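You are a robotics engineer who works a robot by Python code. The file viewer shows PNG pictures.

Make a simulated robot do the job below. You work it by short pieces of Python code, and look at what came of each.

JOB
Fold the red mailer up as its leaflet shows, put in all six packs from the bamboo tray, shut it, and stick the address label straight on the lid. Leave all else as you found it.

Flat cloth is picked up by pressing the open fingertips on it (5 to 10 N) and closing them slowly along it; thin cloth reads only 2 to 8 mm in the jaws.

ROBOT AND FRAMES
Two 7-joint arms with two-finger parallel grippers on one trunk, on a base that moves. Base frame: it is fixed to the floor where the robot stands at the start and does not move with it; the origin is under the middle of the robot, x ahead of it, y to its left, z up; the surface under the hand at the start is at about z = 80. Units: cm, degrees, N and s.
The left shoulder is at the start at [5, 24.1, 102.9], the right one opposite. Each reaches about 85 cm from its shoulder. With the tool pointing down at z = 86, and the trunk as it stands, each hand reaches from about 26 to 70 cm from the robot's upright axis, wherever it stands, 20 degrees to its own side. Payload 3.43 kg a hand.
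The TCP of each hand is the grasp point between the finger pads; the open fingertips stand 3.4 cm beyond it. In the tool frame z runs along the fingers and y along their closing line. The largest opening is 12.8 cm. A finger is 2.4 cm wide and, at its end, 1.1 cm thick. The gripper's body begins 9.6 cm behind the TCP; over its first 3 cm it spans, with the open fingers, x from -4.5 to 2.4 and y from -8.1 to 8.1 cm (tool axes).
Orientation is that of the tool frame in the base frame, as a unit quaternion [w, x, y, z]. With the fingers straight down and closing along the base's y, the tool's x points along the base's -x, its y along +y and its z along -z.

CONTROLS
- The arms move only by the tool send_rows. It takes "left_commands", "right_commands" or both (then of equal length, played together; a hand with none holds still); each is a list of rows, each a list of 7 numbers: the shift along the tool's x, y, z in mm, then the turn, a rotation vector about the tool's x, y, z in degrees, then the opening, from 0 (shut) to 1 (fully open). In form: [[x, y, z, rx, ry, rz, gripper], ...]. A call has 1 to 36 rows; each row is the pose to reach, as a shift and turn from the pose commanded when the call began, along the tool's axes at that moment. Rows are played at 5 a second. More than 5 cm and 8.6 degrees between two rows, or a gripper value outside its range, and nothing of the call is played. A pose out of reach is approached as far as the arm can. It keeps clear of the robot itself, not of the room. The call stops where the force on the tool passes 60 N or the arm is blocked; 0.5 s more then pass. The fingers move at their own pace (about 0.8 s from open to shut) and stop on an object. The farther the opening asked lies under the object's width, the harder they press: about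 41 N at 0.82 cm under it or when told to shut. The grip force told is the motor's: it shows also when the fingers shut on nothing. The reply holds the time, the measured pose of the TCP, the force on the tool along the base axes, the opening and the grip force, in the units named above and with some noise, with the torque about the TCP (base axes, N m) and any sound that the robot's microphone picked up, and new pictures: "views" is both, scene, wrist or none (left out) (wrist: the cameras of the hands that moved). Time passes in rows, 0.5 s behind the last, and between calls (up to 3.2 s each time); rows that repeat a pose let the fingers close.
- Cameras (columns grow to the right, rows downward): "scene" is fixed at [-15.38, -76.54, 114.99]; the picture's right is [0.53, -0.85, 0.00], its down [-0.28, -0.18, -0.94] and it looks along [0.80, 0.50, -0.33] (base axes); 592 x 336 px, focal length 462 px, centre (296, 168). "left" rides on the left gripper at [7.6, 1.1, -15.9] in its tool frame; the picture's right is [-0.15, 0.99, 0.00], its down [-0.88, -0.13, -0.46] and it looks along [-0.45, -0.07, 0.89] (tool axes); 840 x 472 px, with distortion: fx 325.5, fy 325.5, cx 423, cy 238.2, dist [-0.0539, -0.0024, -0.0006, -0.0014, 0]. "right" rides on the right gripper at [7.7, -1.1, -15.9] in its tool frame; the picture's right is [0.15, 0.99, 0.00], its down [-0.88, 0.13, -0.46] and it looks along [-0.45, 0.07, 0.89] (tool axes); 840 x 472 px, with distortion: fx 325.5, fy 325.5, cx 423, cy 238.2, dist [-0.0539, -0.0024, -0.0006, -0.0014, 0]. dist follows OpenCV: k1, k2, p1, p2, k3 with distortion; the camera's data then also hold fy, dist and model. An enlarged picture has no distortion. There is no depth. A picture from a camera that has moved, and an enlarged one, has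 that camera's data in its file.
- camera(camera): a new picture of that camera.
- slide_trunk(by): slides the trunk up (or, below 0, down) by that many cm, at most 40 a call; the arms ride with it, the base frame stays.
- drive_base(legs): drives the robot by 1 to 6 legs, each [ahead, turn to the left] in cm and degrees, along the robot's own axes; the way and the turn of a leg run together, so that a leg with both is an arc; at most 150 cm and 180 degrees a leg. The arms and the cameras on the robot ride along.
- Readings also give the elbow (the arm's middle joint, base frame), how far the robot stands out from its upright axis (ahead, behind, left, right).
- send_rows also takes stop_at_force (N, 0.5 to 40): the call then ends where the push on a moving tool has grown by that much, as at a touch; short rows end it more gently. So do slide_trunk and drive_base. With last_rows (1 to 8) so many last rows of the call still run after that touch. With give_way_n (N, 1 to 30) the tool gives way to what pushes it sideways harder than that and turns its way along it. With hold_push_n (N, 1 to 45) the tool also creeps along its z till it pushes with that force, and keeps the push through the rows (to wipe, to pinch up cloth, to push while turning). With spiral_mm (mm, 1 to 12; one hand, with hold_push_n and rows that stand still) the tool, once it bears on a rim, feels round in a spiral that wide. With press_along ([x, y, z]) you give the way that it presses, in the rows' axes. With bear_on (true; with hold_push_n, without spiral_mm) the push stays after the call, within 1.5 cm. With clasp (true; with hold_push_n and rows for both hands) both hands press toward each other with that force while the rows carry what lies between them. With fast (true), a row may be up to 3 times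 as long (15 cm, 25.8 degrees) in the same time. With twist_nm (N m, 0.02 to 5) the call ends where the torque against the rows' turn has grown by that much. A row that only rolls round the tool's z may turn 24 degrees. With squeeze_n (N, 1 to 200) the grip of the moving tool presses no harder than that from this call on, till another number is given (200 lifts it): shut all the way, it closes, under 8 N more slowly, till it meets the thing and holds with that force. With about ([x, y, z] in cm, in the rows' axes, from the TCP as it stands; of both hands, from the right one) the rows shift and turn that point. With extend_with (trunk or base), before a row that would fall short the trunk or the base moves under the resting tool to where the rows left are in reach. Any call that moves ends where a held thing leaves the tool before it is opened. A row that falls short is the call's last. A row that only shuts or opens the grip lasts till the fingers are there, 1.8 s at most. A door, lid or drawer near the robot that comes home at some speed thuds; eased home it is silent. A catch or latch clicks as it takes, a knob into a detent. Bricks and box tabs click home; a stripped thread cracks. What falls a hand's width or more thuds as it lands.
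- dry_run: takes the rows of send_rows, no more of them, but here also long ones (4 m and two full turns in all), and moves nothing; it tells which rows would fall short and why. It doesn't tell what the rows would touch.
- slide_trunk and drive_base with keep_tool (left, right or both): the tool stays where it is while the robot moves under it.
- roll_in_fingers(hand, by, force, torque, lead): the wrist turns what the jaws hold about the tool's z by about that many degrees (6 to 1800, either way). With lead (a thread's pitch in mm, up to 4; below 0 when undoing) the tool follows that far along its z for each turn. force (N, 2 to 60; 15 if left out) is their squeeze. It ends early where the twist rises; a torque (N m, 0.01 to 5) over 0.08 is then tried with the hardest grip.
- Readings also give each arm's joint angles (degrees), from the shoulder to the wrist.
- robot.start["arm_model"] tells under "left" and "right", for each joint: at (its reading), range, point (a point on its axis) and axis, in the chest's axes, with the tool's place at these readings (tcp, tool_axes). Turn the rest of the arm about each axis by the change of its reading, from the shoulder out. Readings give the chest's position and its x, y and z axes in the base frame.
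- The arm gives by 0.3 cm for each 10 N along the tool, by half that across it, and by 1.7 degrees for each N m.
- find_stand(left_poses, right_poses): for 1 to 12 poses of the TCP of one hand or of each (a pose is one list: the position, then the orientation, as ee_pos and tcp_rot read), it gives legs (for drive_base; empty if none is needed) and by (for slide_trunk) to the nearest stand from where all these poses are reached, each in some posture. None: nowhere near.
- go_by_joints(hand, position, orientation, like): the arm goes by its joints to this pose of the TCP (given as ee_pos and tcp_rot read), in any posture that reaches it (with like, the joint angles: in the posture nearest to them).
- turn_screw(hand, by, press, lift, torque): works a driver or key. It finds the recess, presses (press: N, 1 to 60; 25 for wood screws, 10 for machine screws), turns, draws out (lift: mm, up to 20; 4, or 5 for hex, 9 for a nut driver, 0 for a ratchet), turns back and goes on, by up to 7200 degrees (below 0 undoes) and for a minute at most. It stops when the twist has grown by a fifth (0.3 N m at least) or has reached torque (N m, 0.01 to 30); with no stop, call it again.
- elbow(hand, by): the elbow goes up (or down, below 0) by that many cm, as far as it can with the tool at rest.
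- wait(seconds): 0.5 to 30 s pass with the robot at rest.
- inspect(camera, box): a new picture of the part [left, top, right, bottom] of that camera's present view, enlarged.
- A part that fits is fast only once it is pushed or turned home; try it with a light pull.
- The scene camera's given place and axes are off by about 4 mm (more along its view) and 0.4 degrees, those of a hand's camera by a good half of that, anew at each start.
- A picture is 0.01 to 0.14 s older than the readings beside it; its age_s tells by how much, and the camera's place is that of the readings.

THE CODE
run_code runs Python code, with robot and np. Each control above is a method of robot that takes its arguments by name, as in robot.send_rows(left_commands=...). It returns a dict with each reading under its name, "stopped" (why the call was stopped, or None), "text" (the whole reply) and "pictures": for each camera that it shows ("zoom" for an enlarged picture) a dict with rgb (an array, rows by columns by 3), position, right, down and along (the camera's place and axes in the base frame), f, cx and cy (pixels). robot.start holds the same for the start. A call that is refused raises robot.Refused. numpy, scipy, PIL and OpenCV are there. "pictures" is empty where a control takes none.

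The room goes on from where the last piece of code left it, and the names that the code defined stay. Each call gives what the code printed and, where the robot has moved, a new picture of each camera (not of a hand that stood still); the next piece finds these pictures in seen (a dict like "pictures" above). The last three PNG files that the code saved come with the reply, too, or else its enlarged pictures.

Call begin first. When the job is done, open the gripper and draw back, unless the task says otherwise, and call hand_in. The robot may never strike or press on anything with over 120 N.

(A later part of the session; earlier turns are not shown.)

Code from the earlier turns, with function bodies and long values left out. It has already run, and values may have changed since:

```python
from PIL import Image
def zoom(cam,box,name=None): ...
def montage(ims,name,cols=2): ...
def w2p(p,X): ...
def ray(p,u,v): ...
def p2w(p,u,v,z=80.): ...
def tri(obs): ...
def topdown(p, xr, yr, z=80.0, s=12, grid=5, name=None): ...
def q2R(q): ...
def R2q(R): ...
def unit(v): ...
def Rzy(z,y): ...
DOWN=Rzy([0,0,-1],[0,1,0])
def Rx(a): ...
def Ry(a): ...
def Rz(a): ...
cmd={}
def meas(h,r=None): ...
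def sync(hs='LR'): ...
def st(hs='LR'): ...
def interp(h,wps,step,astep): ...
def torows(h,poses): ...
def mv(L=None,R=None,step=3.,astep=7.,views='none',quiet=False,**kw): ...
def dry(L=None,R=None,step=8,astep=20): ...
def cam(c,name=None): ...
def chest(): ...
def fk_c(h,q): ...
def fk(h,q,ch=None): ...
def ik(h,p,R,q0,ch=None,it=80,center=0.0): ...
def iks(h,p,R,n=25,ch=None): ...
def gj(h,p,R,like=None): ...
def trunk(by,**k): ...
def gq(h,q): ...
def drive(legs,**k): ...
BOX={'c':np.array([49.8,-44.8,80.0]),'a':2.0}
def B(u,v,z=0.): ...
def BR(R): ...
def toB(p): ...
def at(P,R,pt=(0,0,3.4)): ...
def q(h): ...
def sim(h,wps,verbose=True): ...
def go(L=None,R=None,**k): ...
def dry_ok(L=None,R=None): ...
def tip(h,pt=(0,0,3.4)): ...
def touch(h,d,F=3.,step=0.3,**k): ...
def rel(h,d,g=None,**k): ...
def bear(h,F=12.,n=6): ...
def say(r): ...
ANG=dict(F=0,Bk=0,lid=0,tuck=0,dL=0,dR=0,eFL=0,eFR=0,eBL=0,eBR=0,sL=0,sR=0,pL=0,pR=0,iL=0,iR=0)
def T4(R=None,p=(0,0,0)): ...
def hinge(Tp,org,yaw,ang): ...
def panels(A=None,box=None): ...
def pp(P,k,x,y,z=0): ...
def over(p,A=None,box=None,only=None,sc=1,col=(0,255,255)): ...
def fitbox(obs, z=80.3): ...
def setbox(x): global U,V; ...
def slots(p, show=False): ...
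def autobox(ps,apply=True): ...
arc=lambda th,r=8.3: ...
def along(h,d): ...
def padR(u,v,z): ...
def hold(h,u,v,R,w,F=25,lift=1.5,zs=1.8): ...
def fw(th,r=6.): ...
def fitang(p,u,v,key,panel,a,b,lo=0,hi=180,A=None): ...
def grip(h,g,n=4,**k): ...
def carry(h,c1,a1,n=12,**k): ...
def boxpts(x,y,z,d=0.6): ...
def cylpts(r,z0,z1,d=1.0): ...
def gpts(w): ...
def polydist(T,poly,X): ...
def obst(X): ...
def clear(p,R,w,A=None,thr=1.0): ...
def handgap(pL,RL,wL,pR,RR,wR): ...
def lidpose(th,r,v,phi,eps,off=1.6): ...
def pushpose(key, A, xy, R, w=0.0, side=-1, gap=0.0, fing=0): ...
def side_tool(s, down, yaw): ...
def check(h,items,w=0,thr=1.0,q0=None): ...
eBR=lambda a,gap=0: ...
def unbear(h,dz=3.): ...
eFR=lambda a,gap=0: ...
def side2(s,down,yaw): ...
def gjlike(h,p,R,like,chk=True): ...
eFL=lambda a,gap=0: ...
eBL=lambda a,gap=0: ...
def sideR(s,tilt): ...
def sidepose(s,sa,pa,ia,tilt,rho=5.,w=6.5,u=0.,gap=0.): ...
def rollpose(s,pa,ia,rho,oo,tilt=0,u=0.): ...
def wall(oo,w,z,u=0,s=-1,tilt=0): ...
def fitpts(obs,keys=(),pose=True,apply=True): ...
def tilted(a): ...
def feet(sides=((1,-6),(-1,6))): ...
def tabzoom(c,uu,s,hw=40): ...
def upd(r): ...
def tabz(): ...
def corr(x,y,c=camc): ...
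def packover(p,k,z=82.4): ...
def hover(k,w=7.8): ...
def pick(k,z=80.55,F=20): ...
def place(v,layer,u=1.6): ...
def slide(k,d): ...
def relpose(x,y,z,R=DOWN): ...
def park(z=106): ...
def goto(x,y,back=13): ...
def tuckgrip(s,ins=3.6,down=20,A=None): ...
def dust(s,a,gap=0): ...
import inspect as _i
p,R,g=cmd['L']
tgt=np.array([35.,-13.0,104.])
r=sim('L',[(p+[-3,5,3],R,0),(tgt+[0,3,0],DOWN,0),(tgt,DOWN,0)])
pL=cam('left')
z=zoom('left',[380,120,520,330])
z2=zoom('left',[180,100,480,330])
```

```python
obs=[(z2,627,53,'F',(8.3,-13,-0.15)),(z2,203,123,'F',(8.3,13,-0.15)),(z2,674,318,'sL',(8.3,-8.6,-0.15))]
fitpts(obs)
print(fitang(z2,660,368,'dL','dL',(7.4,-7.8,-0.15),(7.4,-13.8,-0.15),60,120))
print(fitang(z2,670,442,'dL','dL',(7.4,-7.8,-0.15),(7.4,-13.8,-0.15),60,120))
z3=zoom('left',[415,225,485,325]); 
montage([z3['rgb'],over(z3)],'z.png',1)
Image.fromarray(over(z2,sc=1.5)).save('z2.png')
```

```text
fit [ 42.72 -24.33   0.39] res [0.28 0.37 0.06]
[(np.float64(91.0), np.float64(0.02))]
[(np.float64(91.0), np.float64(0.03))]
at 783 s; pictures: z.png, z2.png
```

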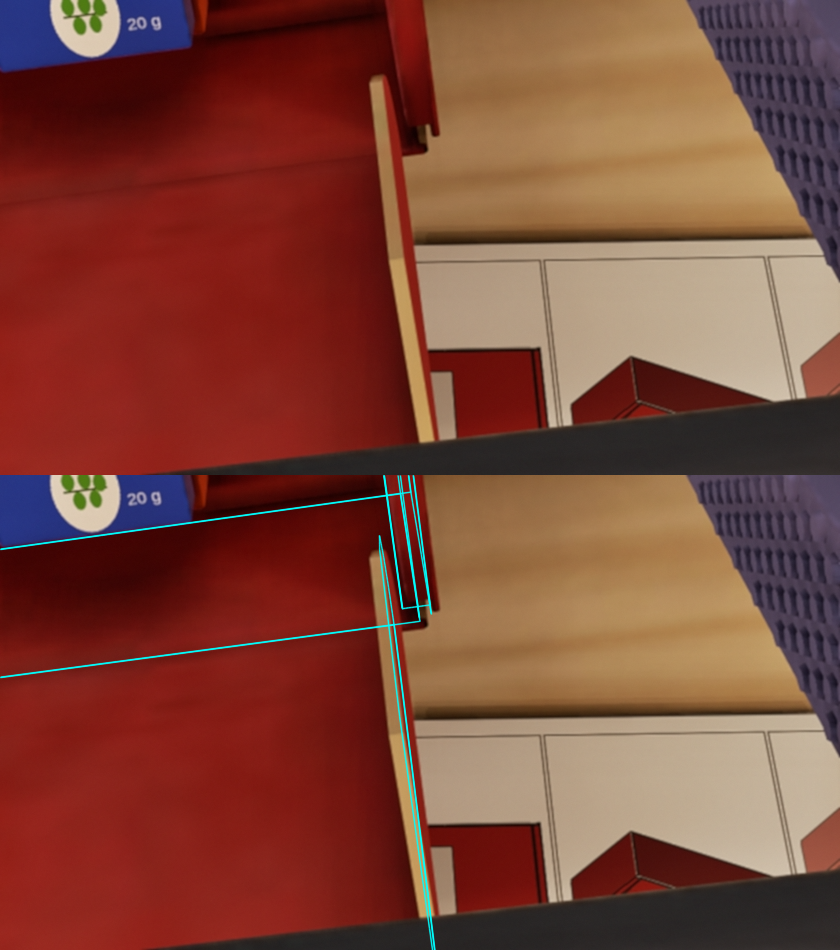

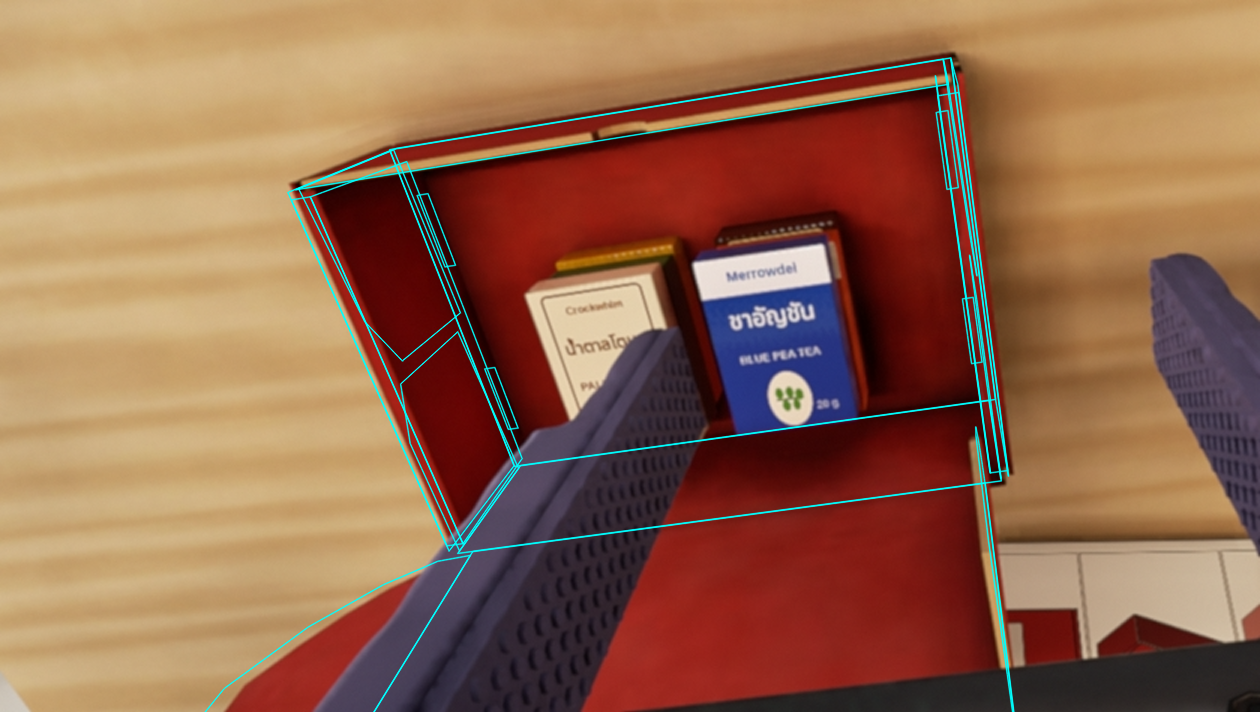

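```python
ANG['dL']=91
p0,R0=dust(1,80,2)
path=[(np.array([36.5,-8,110.]),DOWN,0),(p0+[-3,5,3],R0,0),(p0,R0,0)]
sim('L',path)
for (p,R,g) in interp('L',path,3,10): 
    c=clear(p,R,0,None,1.5)
    if c: print(p,c)
go(L=path)
for a in (100,120,135,141,145):
    p,R=dust(1,a); print(a,toB(p+R.apply([0,0,3.4])),clear(p,R,0,{'dL':a},1.0))
r=mv(L=[(*dust(1,a),0) for a in (90,100,110,120)],step=1.5,quiet=True); st()
for a in (130,138,142,145):
    r=mv(L=[(*dust(1,a),0)],step=0.7,quiet=True); print(a); st()
pL=cam('left'); Image.fromarray(over(pL,{'dL':145},sc=1.5)).save('l.png')
pR=cam('right'); Image.fromarray(over(pR,{'dL':145},sc=1.5)).save('r.png')
```

```text
sim L [ 49.  68. -47. 103. 140. -56. -67.] minmargin 10 err 0.0 elbow [ 14.68  29.44 104.72] wrist [ 41.83  17.03 108.27]
100 [ 3.74 11.93 19.98] f+/dL:0.0 f-/dL:0.0
120 [ 4.23  9.91 19.95] f+/dL:0.0 f-/dL:0.0
135 [ 4.9   8.73 19.9 ] f+/dL:0.0 f-/dL:0.2
141 [ 5.24  8.29 19.87] f+/dL:0.0 f-/dL:0.3
145 [ 5.48  8.03 19.86] f+/dL:0.0 f-/dL:0.4
L p [ 45.38 -11.22 101.11] z [ 0.39 -0.87 -0.31] y [ 0.91  0.41 -0.  ] F [0.0, 0.8, 0.6] T [0.01, -0.02, 0.02] w 0.0 g 29.5 J [78.7, 72.9, -85.5, 121.1, 132.2, -22.5, -51.6] el [14.89, 30.15, 110.59]
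R p [ 53.47 -34.82 110.54] z [-0.03  0.94 -0.34] y [-1.   -0.01  0.07] F [0.2, -1.1, 0.9] T [0.04, 0.04, 0.1] w 0.2 g 40.5 J [82.5, 44.6, -64.9, 72.8, 141.4, -75.1, -60.7] el [27.61, -67.52, 110.22]
130
L p [ 45.84 -12.11 101.05] z [ 0.44 -0.84 -0.32] y [ 0.89  0.46 -0.  ] F [-0.7, 2.9, -0.6] T [0.04, 0.02, 0.06] w 0.0 g 28.5 J [83.6, 71.9, -91.2, 123.4, 122.2, -17.2, -40.1] el [15.52, 30.06, 111.03]
R p [ 53.48 -34.84 110.54] z [-0.03  0.94 -0.34] y [-1.   -0.    0.07] F [-0.6, -2.3, 0.0] T [0.01, 0.04, 0.07] w 0.2 g 40.5 J [82.4, 44.6, -64.9, 72.9, 141.4, -75.0, -60.7] el [27.34, -67.98, 110.49]
138
L p [ 46.09 -12.69 100.84] z [ 0.47 -0.83 -0.31] y [ 0.87  0.5  -0.  ] F [-0.3, 1.0, 0.1] T [0.02, 0.06, 0.12] w 0.0 g 29.0 J [89.3, 70.9, -99.1, 124.9, 112.4, -11.7, -29.5] el [16.12, 29.61, 112.39]
R p [ 53.5  -34.9  110.54] z [-0.02  0.94 -0.35] y [-1.   -0.    0.07] F [0.7, -2.4, 0.1] T [0.02, 0.0, 0.0] w 0.2 g 40.8 J [81.9, 44.9, -64.9, 73.3, 141.4, -74.6, -61.1] el [27.03, -67.84, 110.41]
142
L p [ 46.16 -13.26 100.94] z [ 0.49 -0.82 -0.31] y [ 0.86  0.51 -0.  ] F [0.7, 2.0, 0.2] T [-0.01, -0.02, 0.07] w 0.0 g 29.6 J [94.6, 69.7, -105.2, 125.7, 103.5, -8.9, -19.2] el [16.51, 29.56, 113.58]
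R p [ 53.48 -34.9  110.55] z [-0.02  0.94 -0.35] y [-1.    0.    0.07] F [0.4, -2.3, -0.4] T [0.02, 0.03, 0.02] w 0.2 g 40.8 J [81.9, 44.9, -64.9, 73.3, 141.4, -74.6, -61.1] el [27.03, -67.84, 110.41]
145
L p [ 46.47 -13.36 100.86] z [ 0.49 -0.81 -0.31] y [0.86 0.51 0.  ] F [-0.4, 2.7, 0.8] T [0.0, 0.0, 0.1] w 0.0 g 29.4 J [94.9, 69.1, -105.5, 125.3, 102.8, -8.7, -18.4] el [16.9, 29.45, 113.41]
R p [ 53.48 -34.89 110.55] z [-0.02  0.94 -0.35] y [-1.    0.    0.07] F [-0.6, -2.6, 0.5] T [0.03, 0.0, 0.05] w 0.2 g 41.2 J [81.9, 44.9, -64.9, 73.2, 141.4, -74.6, -61.1] el [27.03, -67.84, 110.41]
at 792 s; pictures: scene, left, l.png, r.png
```

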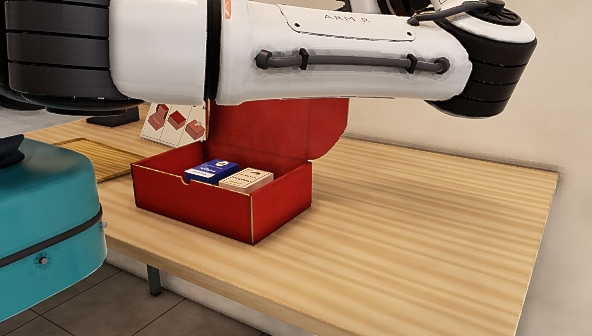

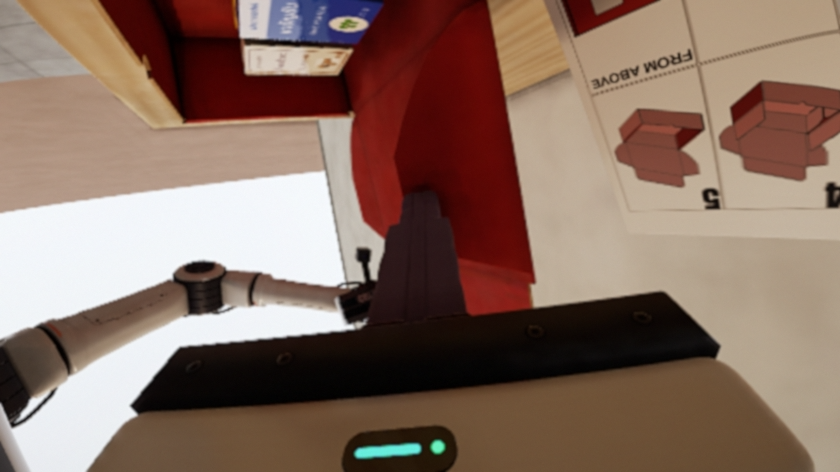

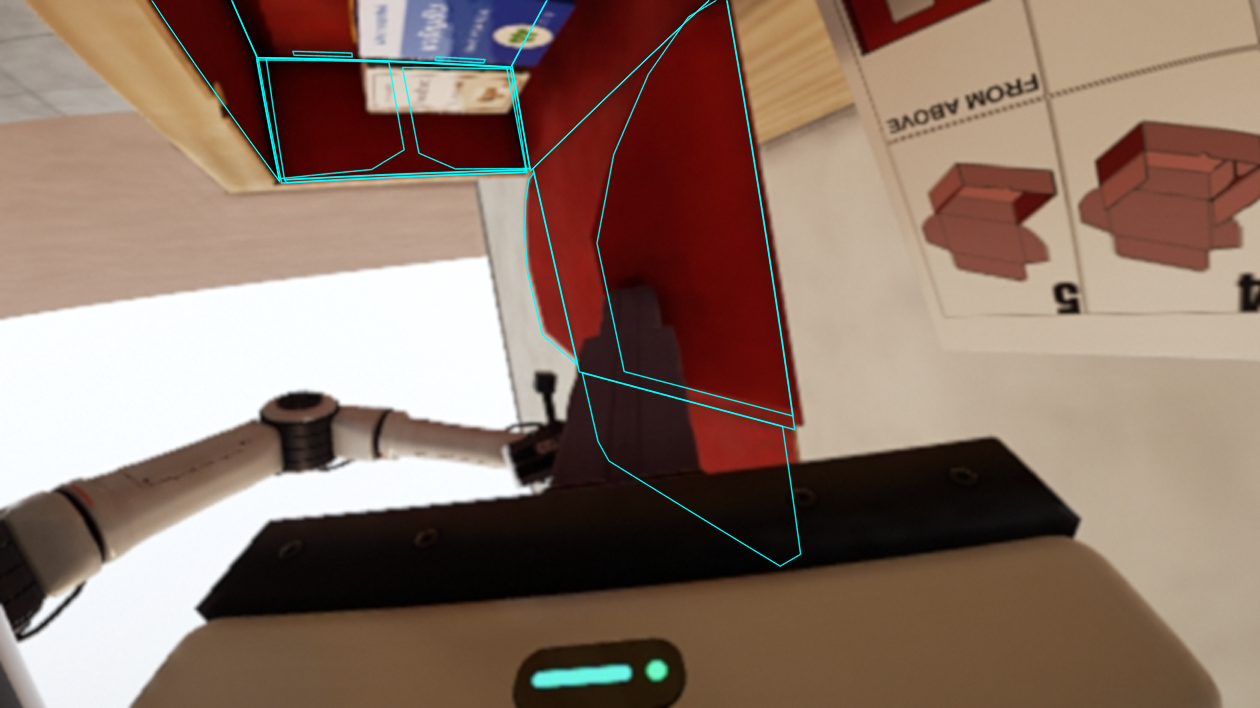

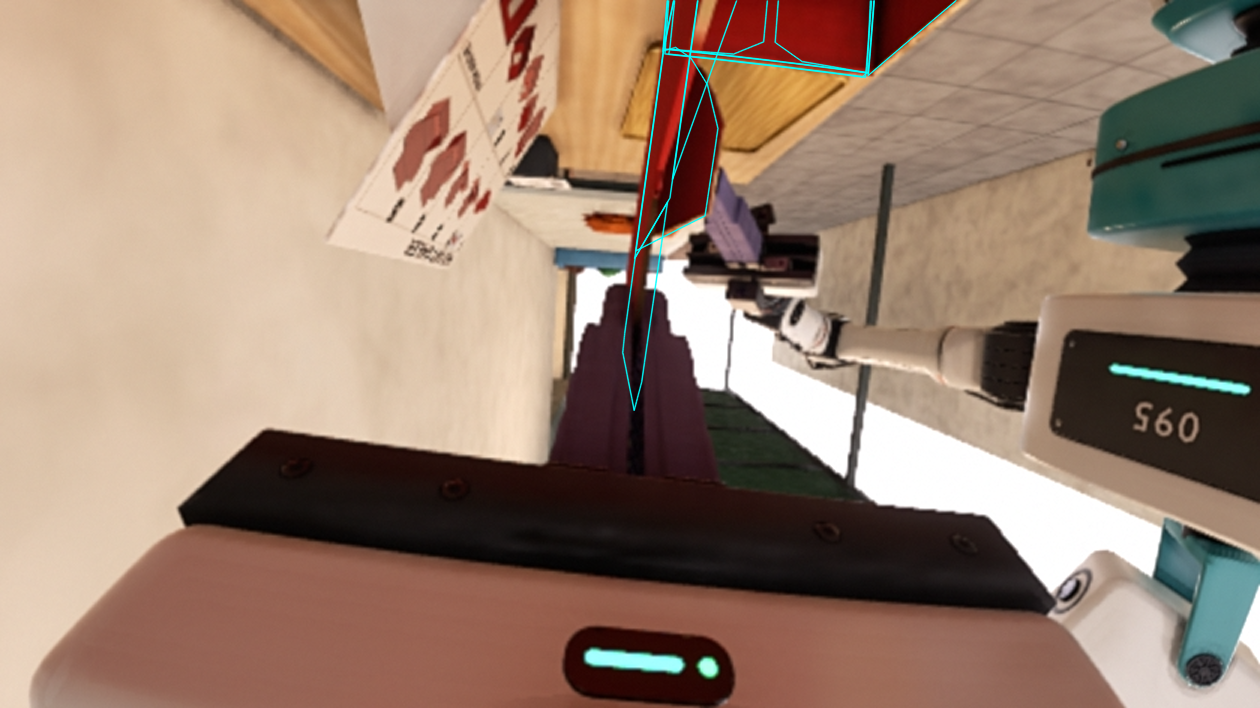

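```python
r=mv(L=[(*dust(1,146.5),0)],step=0.7,quiet=True)
r=mv(L=[(*dust(1,a),0) for a in (135,120,100)]+[(*dust(1,80,2),0)],step=2,quiet=True)
p0,R0=dust(1,80,2)
go(L=[(p0+[-3,5,3],R0,0),(np.array([36.5,-8,110.]),DOWN,0),(tgt+[1.5,0,7],DOWN,0.8)])
z2=zoom('left',[180,100,480,330]); z3=zoom('left',[415,225,485,325])
montage([z3['rgb'],over(z3)],'z.png',1)
Image.fromarray(over(z2,sc=1.5)).save('z2.png')
```

```text
at 799 s; pictures: scene, left, z.png, z2.png
```

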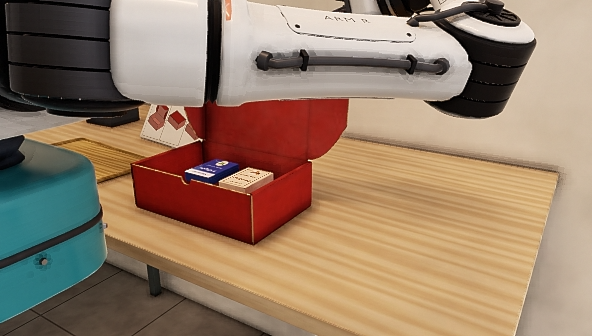

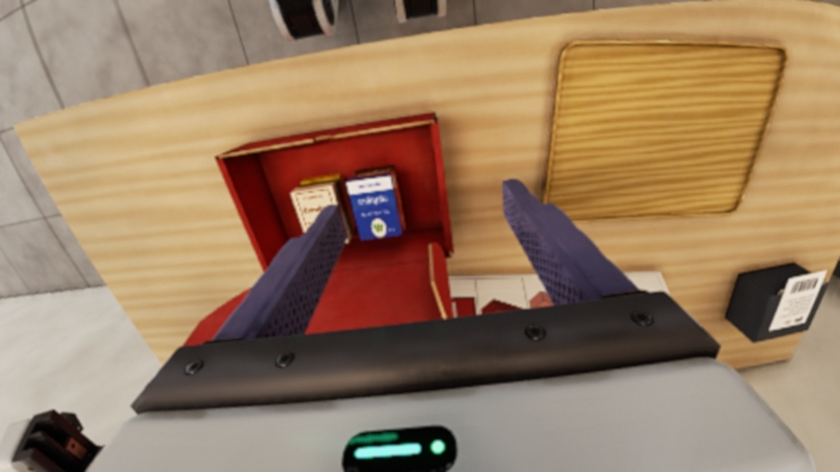

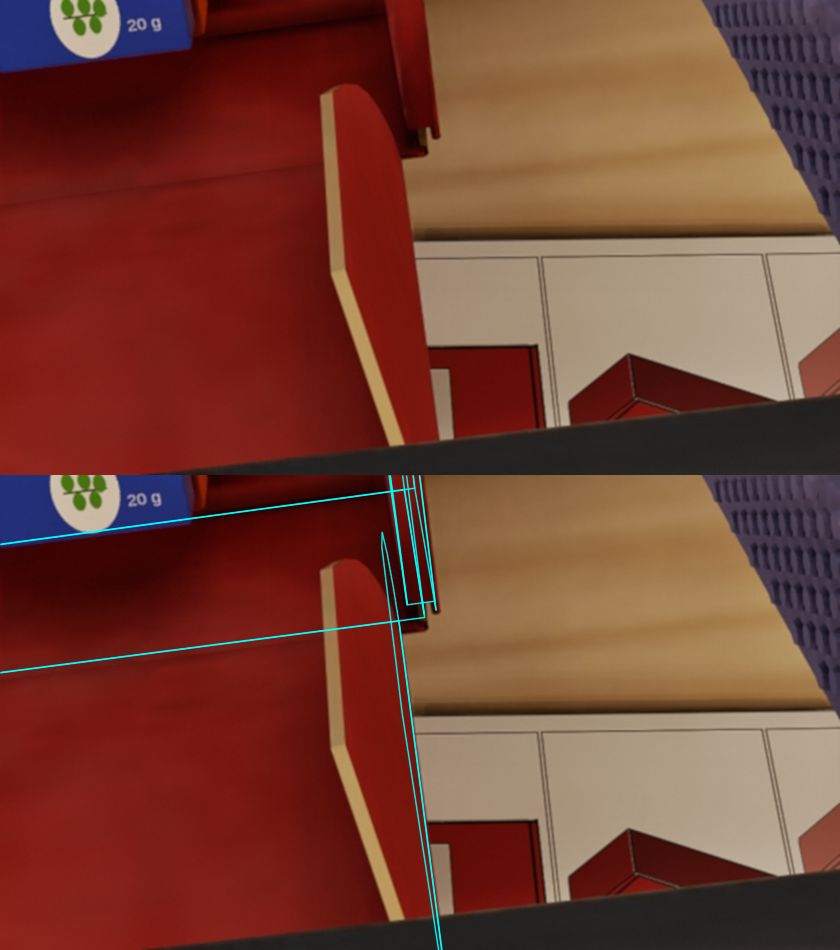

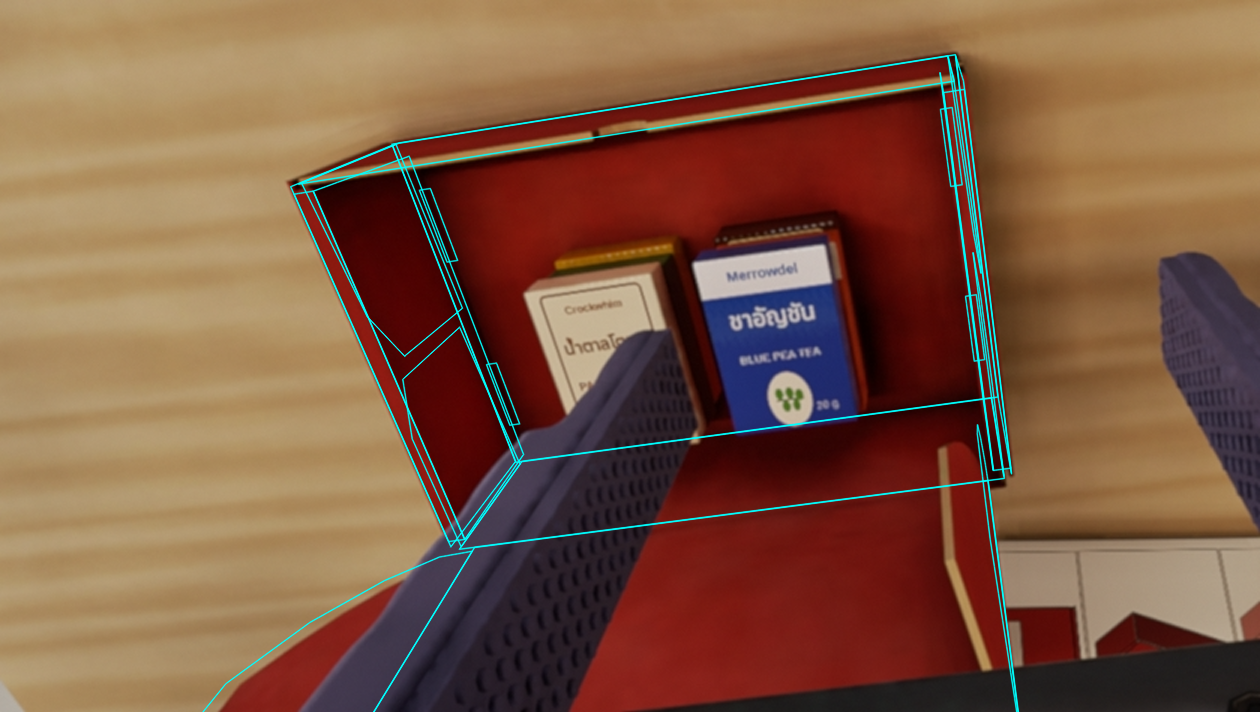

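```python
print(fitang(z3,337,272,'dL','dL',(7.4,-7.8,-0.15),(7.4,-13.8,-0.15),60,120))
print(fitang(z3,327,96,'dL','dL',(7.4,-7.8,-0.15),(7.4,-13.8,-0.15),60,120))
check('L',[(tuckgrip(1,i),None) for i in (-6,-2,2,4.2)],w=3)
```

```text
[(np.float64(102.0), np.float64(0.01))]
[(np.float64(102.0), np.float64(0.01))]
None [10.4  17.55 29.34] [ 66.  41. -31.  68. 123. -94. -56.] 0.0 21 [ 26.79  20.69 104.81] | 
None [10.4  13.55 29.34] [ 65.  37. -30.  73. 119. -91. -52.] 0.0 24 [ 27.68  19.11 103.76] | 
None [10.4   9.55 29.34] [ 64.  34. -30.  76. 116. -87. -49.] 0.0 28 [ 28.62  17.43 103.1 ] | 
None [10.4   7.35 29.34] [ 64.  31. -31.  77. 114. -85. -47.] 0.0 30 [ 29.15  16.42 102.84] |
at 799 s; pictures: none, as the robot has not moved
```

```python
ANG['dL']=102
def dback(s,a,gap=0.,zt=12.0):
    n='dL' if s>0 else 'dR'
    P=panels({n:a}); T=P[n][0]; nin=T[:3,2]
    R=Rz(BOX['a']+s*(a-90)*0.7)*DOWN
    c=pp(P,n,5.6,-s*zt,0)
    return at(c+nin*(1.3+gap),R),R
for a,g in ((102,1.5),(102,0),(90,0),(75,0),(60,0)):
    p,R=dback(1,a,g); print(a,toB(p+R.apply([0,0,3.4])),clear(p,R,0,{'dL':a},2.0))
p,R=dback(1,102,1.5)
sim('L',[(p+[-3,0,6],R,0),(p,R,0),(*dback(1,60),0)])
```

```text
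102 [ 4.75  8.35 20.91] f+/dL:1.4 body/tuck:0.9
102 [ 4.44  9.81 20.93] f+/dL:0.1 f-/dL:1.2 body/tuck:1.0
90 [ 4.05 10.95 20.96] f+/dL:0.2 f-/dL:1.3
75 [ 3.9  12.44 20.97] f+/dL:0.1 f-/dL:1.2
60 [ 4.15 13.92 20.95] f+/dL:0.0 f-/dL:1.1
sim L [113.  29. -96.  88. 110. -96.  39.] minmargin 15 err 0.0 elbow [ 29.99  14.24 123.93] wrist [ 46.77 -10.38 127.95]
at 799 s; pictures: none, as the robot has not moved
```

```python
def dback(s,a,gap=0.,zt=12.0):
    n='dL' if s>0 else 'dR'
    P=panels({n:a}); T=P[n][0]; nin=T[:3,2]
    R=Rz(BOX['a']+s*min(0,a-90)*0.7)*Ry(-7)*DOWN
    c=pp(P,n,5.6,-s*zt,0)
    return at(c+nin*(1.3+gap),R),R
print(dback(1,90)[1].apply([0,0,1]))
for a,g in ((102,1.5),(102,0),(90,0),(75,0),(60,0)):
    p,R=dback(1,a,g); print(a,toB(p+R.apply([0,0,3.4])),clear(p,R,0,{'dL':a},2.0))
p,R=dback(1,102,1.5)
grip('L',0,3)
go(L=[(p+[-5,0,4],R,0),(p,R,0)])
mv(L=[(*dback(1,a),0) for a in (102,90,80,72)],step=0.8,quiet=True); st()
za=zoom('left',[380,130,520,330])
mv(L=[(*dback(1,a),0) for a in (80,90,102)]+[(p,R,0)],step=1.5,quiet=True)
def lookL():
    go(L=[(cmd['L'][0]+[-5,0,4],None,0),(tgt+[1.5,0,7],DOWN,0.8)])
    return zoom('left',[415,225,485,325])
z3=lookL()
montage([over(za,{'dL':72}),over(z3,{'dL':95})],'z.png',1)
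```

```text
[ 0.12  0.   -0.99]
102 [ 4.75  8.35 20.91] f+/dL:1.4
102 [ 4.44  9.81 20.93] f+/dL:0.0 f-/dL:1.0
90 [ 4.05 10.95 20.96] f+/dL:0.2 f-/dL:1.3
75 [ 3.9  12.44 20.97] f+/dL:0.1 f-/dL:1.2
60 [ 4.15 13.92 20.95] f+/dL:0.0 f-/dL:1.1
L p [ 46.04 -11.49 104.32] z [ 0.12 -0.02 -0.99] y [0.21 0.98 0.  ] F [-0.6, -0.8, 0.7] T [-0.02, 0.03, 0.01] w 0.01 g 31.9 J [112.2, 31.4, -91.8, 96.7, 104.2, -93.2, 53.6] el [29.66, 15.54, 123.44]
R p [ 53.48 -34.81 110.56] z [-0.03  0.94 -0.34] y [-1.   -0.01  0.07] F [0.2, 0.9, 0.4] T [0.02, 0.03, 0.09] w 0.2 g 41.5 J [82.0, 44.7, -64.9, 73.1, 141.4, -74.8, -61.1] el [27.18, -67.39, 110.68]
at 807 s; pictures: scene, z.png
```

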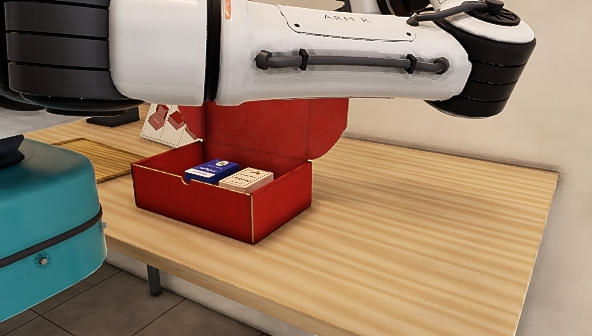

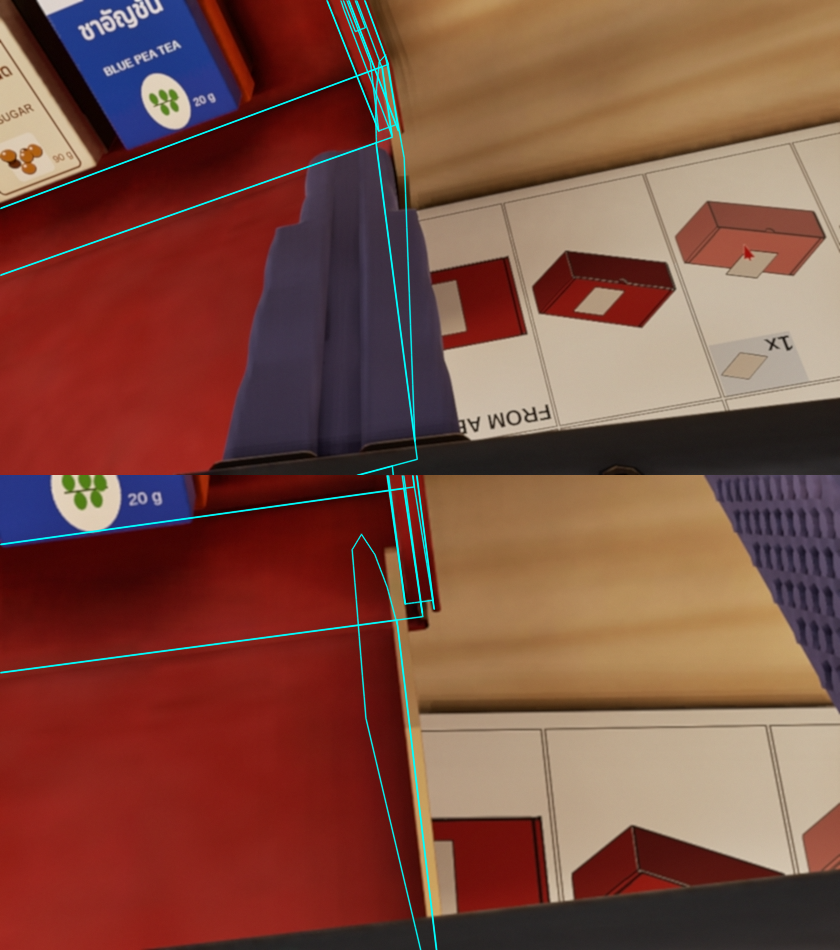

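```python
print(fitang(z3,414,252,'dL','dL',(7.4,-7.8,-0.15),(7.4,-13.8,-0.15),60,120))
ANG['dL']=88
def pushL(a):
    p0,R0=dust(1,80,2)
    go(L=[(np.array([36.5,-8,110.]),DOWN,0),(p0+[-3,5,3],R0,0),(p0,R0,0)])
    mv(L=[(*dust(1,x),0) for x in (90,100,110,120,130,a)],step=1.0,quiet=True); st()
    pl=cam('left')
    mv(L=[(*dust(1,x),0) for x in (130,120,100)]+[(p0,R0,0)],step=2,quiet=True)
    go(L=[(p0+[-3,5,3],R0,0),(np.array([36.5,-8,110.]),DOWN,0),(tgt+[1.5,0,7],DOWN,0.8)])
    return pl,zoom('left',[415,225,485,325])
pl,z3=pushL(141)
montage([over(pl,{'dL':141}),over(z3,{'dL':95})],'z.png',1)
```

```text
[(np.float64(89.5), np.float64(0.01))]
L p [ 46.05 -13.04 100.87] z [ 0.48 -0.82 -0.31] y [0.86 0.51 0.  ] F [-1.2, 1.4, -1.5] T [0.07, 0.07, 0.0] w 0.0 g 31.3 J [102.6, 69.0, -113.8, 125.8, 113.7, -6.5, -28.0] el [16.83, 29.54, 114.82]
R p [ 53.49 -34.89 110.57] z [-0.02  0.94 -0.34] y [-1.    0.    0.07] F [0.6, -1.9, 0.5] T [0.03, 0.03, 0.01] w 0.2 g 41.0 J [81.8, 44.9, -64.6, 73.4, 141.2, -74.5, -60.8] el [27.13, -67.74, 110.44]
at 821 s; pictures: scene, z.png
```

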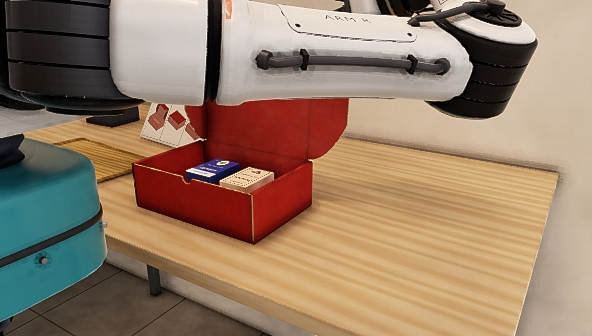

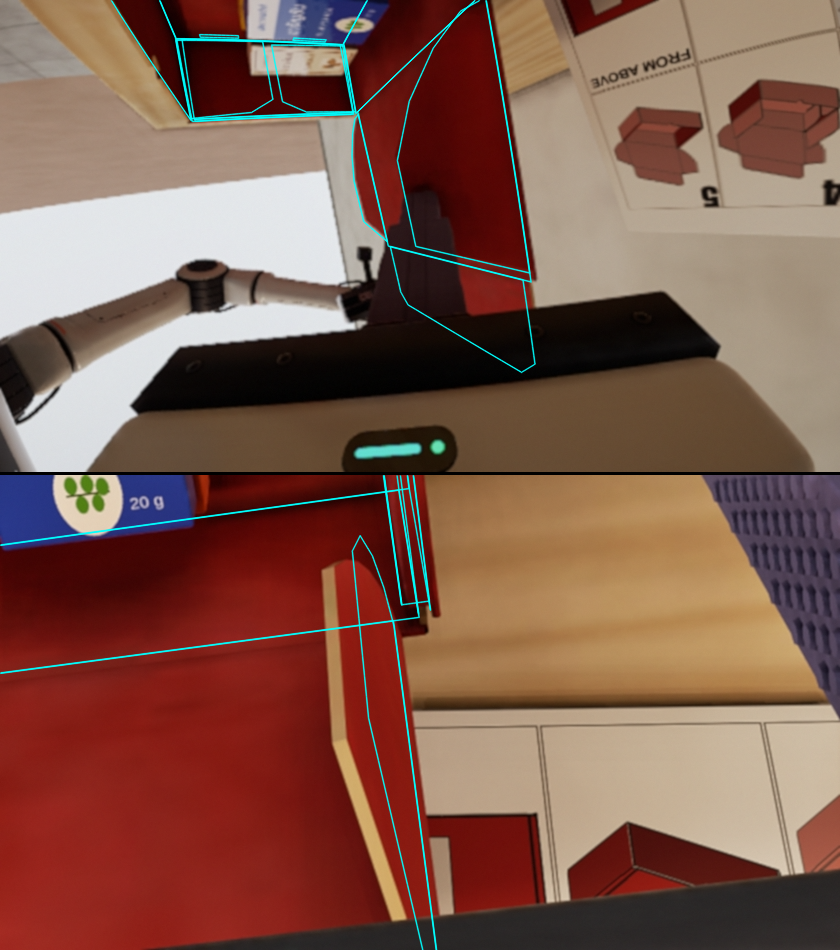

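```python
za=zoom('left',[415,225,485,325])
robot.wait(seconds=15)
zb=zoom('left',[415,225,485,325])
montage([z3['rgb'],za['rgb'],zb['rgb']],'z.png',1)
```

```text
at 836 s; pictures: scene, z.png
```

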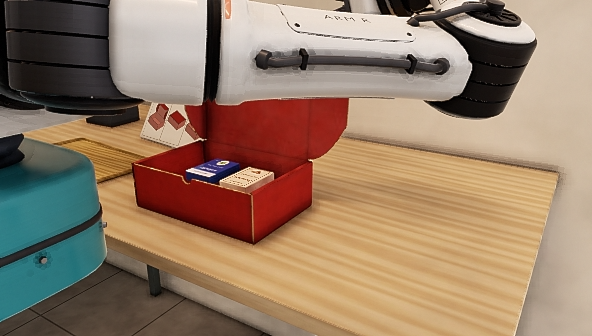

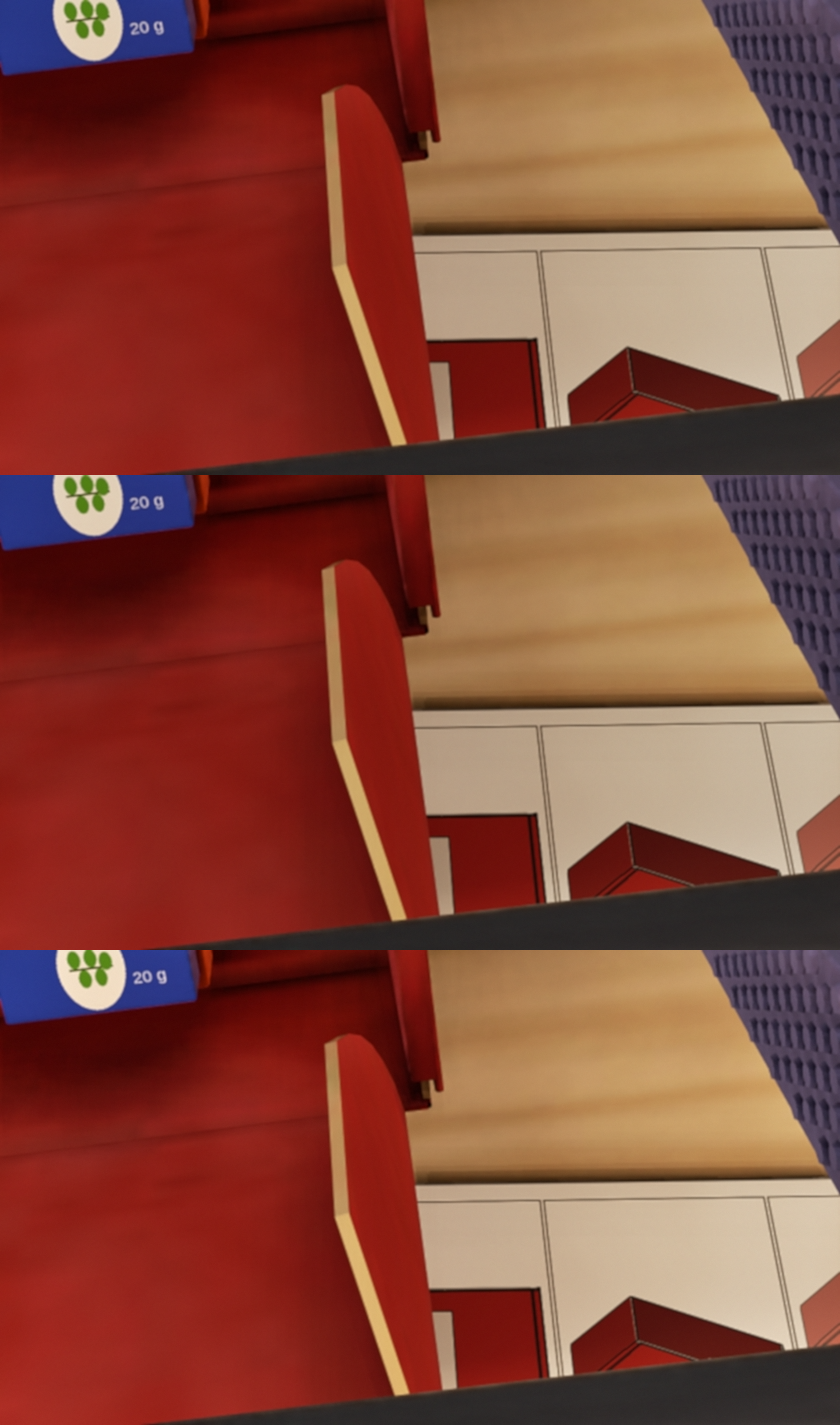

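```python
ANG['dL']=101
p,R=dback(1,102,1.5)
grip('L',0,3)
go(L=[(p+[-5,0,4],R,0),(p,R,0)])
mv(L=[(*dback(1,a),0) for a in (102,90,80)],step=0.8,quiet=True); st()
mv(L=[(*dback(1,a),0) for a in (90,102)]+[(p,R,0)],step=1.5,quiet=True)
z3=lookL()
z2=zoom('left',[180,100,480,330])
montage([over(z3,{'dL':95}),over(z2,{'dL':95})],'z.png',1)
```

```text
L p [ 45.97 -12.28 104.52] z [ 0.12 -0.01 -0.99] y [0.11 0.99 0.  ] F [0.0, -0.4, -0.8] T [0.01, -0.05, -0.03] w 0.0 g 31.9 J [111.0, 29.8, -90.5, 96.4, 103.1, -94.4, 60.8] el [30.07, 14.69, 123.31]
R p [ 53.46 -34.82 110.57] z [-0.02  0.94 -0.34] y [-1.   -0.    0.07] F [-0.2, 0.1, 1.0] T [-0.07, 0.02, 0.08] w 0.2 g 40.9 J [81.5, 44.9, -64.7, 73.5, 141.2, -74.4, -61.1] el [27.03, -67.66, 110.37]
at 844 s; pictures: scene, z.png
```

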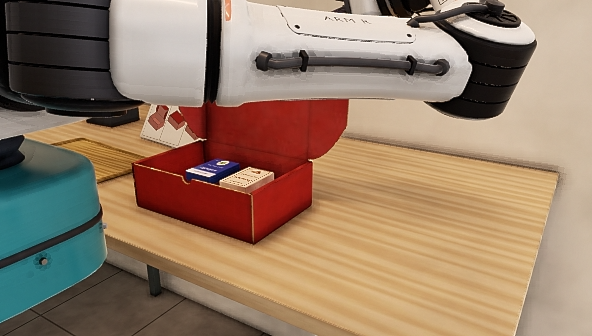

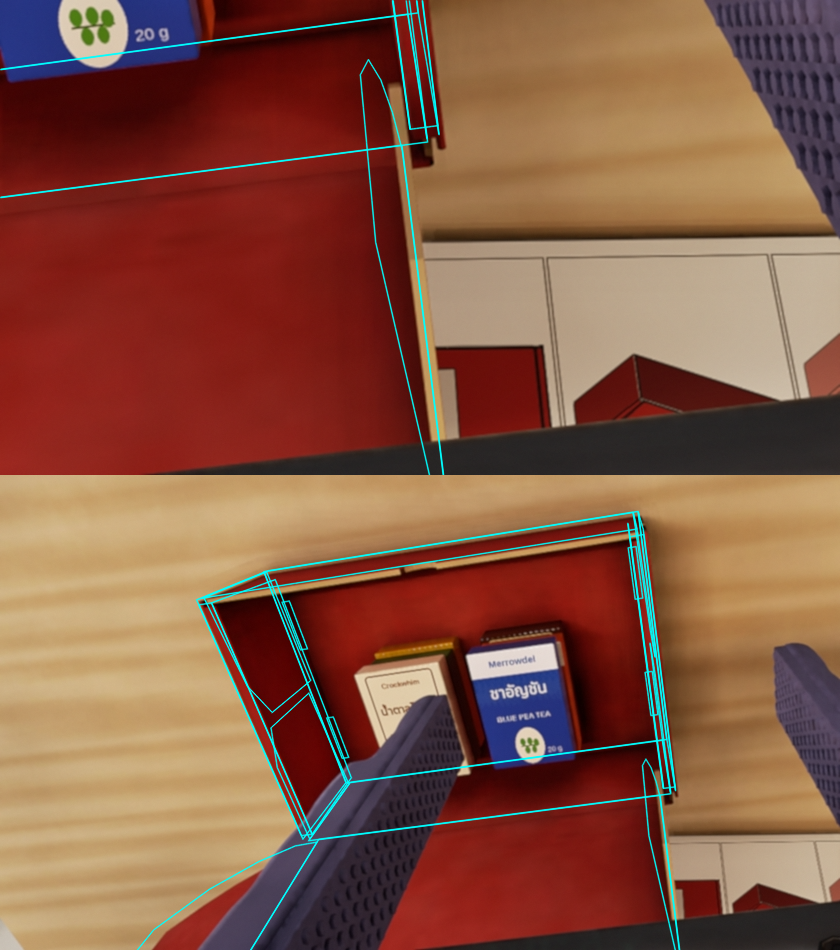

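```python
ANG['dL']=89
obs=[(z2,629,59,'F',(8.3,-13,-0.15)),(z2,204,128,'F',(8.3,13,-0.15)),(z2,677,321,'sL',(8.3,-8.6,-0.15))]
fitpts(obs)
def dout(s,a,gap=0.,zt=12.0):
    n='dL' if s>0 else 'dR'
    P=panels({n:a}); T=P[n][0]; nin=T[:3,2]
    R=Rz(BOX['a'])*Ry(-7)*DOWN
    c=pp(P,n,5.6,-s*zt,-0.3)
    return at(c-nin*(1.2+gap),R),R
p,R=dout(1,89,1.2)
grip('L',0,3)
go(L=[(p+[-5,1,4],R,0),(p,R,0)])
mv(L=[(*dout(1,95),0)],step=0.4,quiet=True); st()
mv(L=[(p,R,0)],step=1.5,quiet=True)
z3=lookL()
montage([z3['rgb'],over(z3,{'dL':95})],'z.png',1)
```

```text
fit [ 43.15 -24.53   0.69] res [0.23 0.22 0.09]
L p [ 46.41 -11.1  104.27] z [ 0.12  0.   -0.99] y [-0.01  1.    0.  ] F [0.5, -0.6, -0.4] T [0.03, -0.02, 0.01] w 0.01 g 29.2 J [111.2, 30.6, -90.7, 95.8, 102.7, -95.3, 66.3] el [30.14, 15.1, 123.08]
R p [ 53.46 -34.82 110.57] z [-0.02  0.94 -0.34] y [-1.    0.    0.07] F [0.7, -0.6, -0.2] T [0.02, 0.05, 0.04] w 0.2 g 41.6 J [81.7, 44.8, -64.6, 73.4, 141.2, -74.5, -60.9] el [27.11, -67.41, 110.63]
at 852 s; pictures: scene, z.png
```

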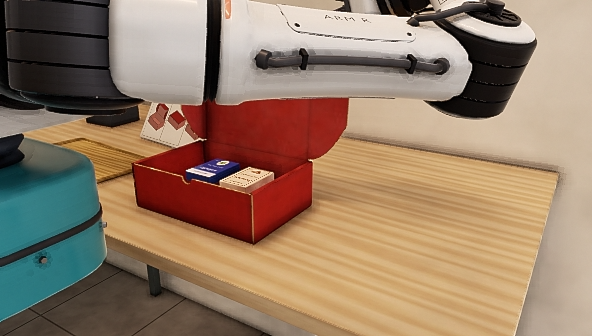

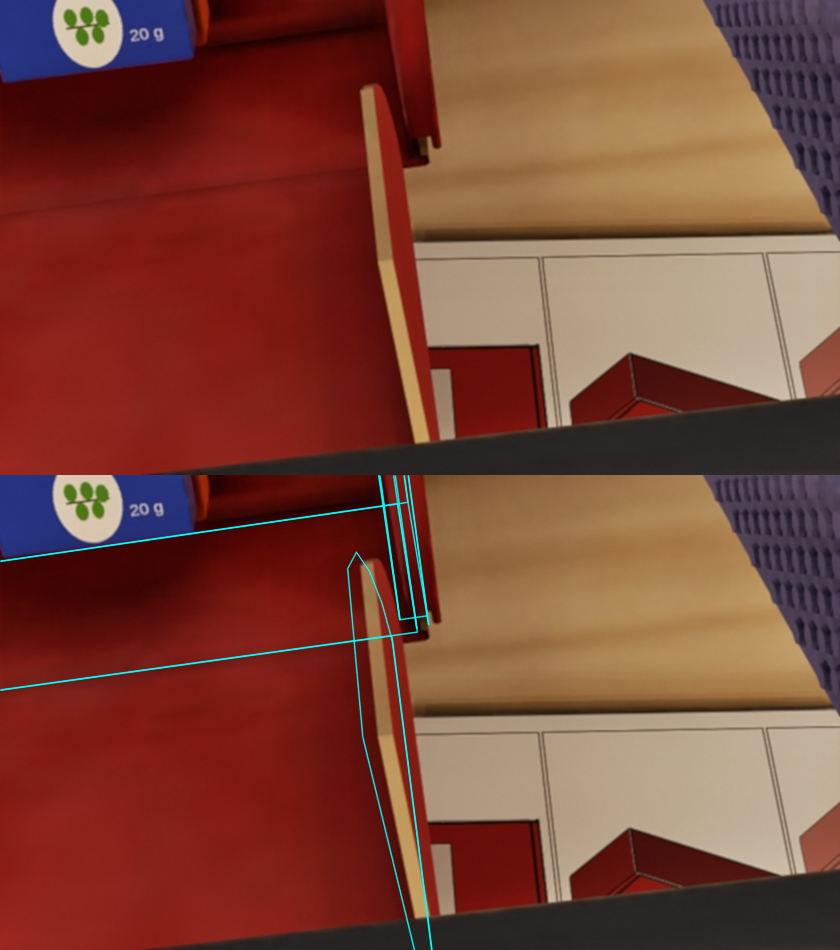

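```python
ANG['dL']=94
for l in (-3,-2.5,-2,-1.5):
    print(l,tuckgrip(-1,4.2,A={'lid':l})[0],meas('R')[0])
ANG['lid']=-2.3
p,R=tuckgrip(1,-6)
path=[(np.array([37,-5,112.]),DOWN,0.3),(p+[-4,4,2],R,0.3),(p,R,0.3)]
sim('L',path)
for (pp_,R_,g) in interp('L',path,3,10): 
    c=clear(pp_,R_,4,None,2.0)
    if c: print(pp_,c)
go(L=path)
pL=cam('left'); Image.fromarray(over(pL,sc=1.5)).save('l.png'); st()
```

```text
-3 [ 53.75 -34.95 110.5 ] [ 53.46 -34.81 110.57]
-2.5 [ 53.56 -34.95 110.51] [ 53.46 -34.81 110.57]
-2 [ 53.37 -34.95 110.52] [ 53.46 -34.81 110.57]
-1.5 [ 53.18 -34.95 110.53] [ 53.46 -34.81 110.57]
sim L [ 68.  44. -36.  69. 126. -91. -58.] minmargin 11 err 0.0 elbow [ 26.25  21.55 105.79] wrist [ 53.3   18.52 118.56]
L p [ 53.12  -3.69 110.59] z [-0.01 -0.94 -0.34] y [ 1.    0.02 -0.06] F [0.0, -0.2, -0.4] T [-0.04, -0.02, 0.01] w 3.88 g 0.1 J [81.2, 51.5, -64.2, 69.8, 144.3, -81.9, -66.3] el [24.89, 24.5, 110.99]
R p [ 53.46 -34.82 110.57] z [-0.02  0.94 -0.34] y [-1.   -0.    0.07] F [0.0, -1.6, -0.1] T [0.02, -0.06, 0.02] w 0.2 g 41.1 J [81.3, 44.9, -64.7, 73.6, 141.2, -74.3, -61.2] el [27.07, -67.67, 110.41]
at 856 s; pictures: scene, left, l.png
```

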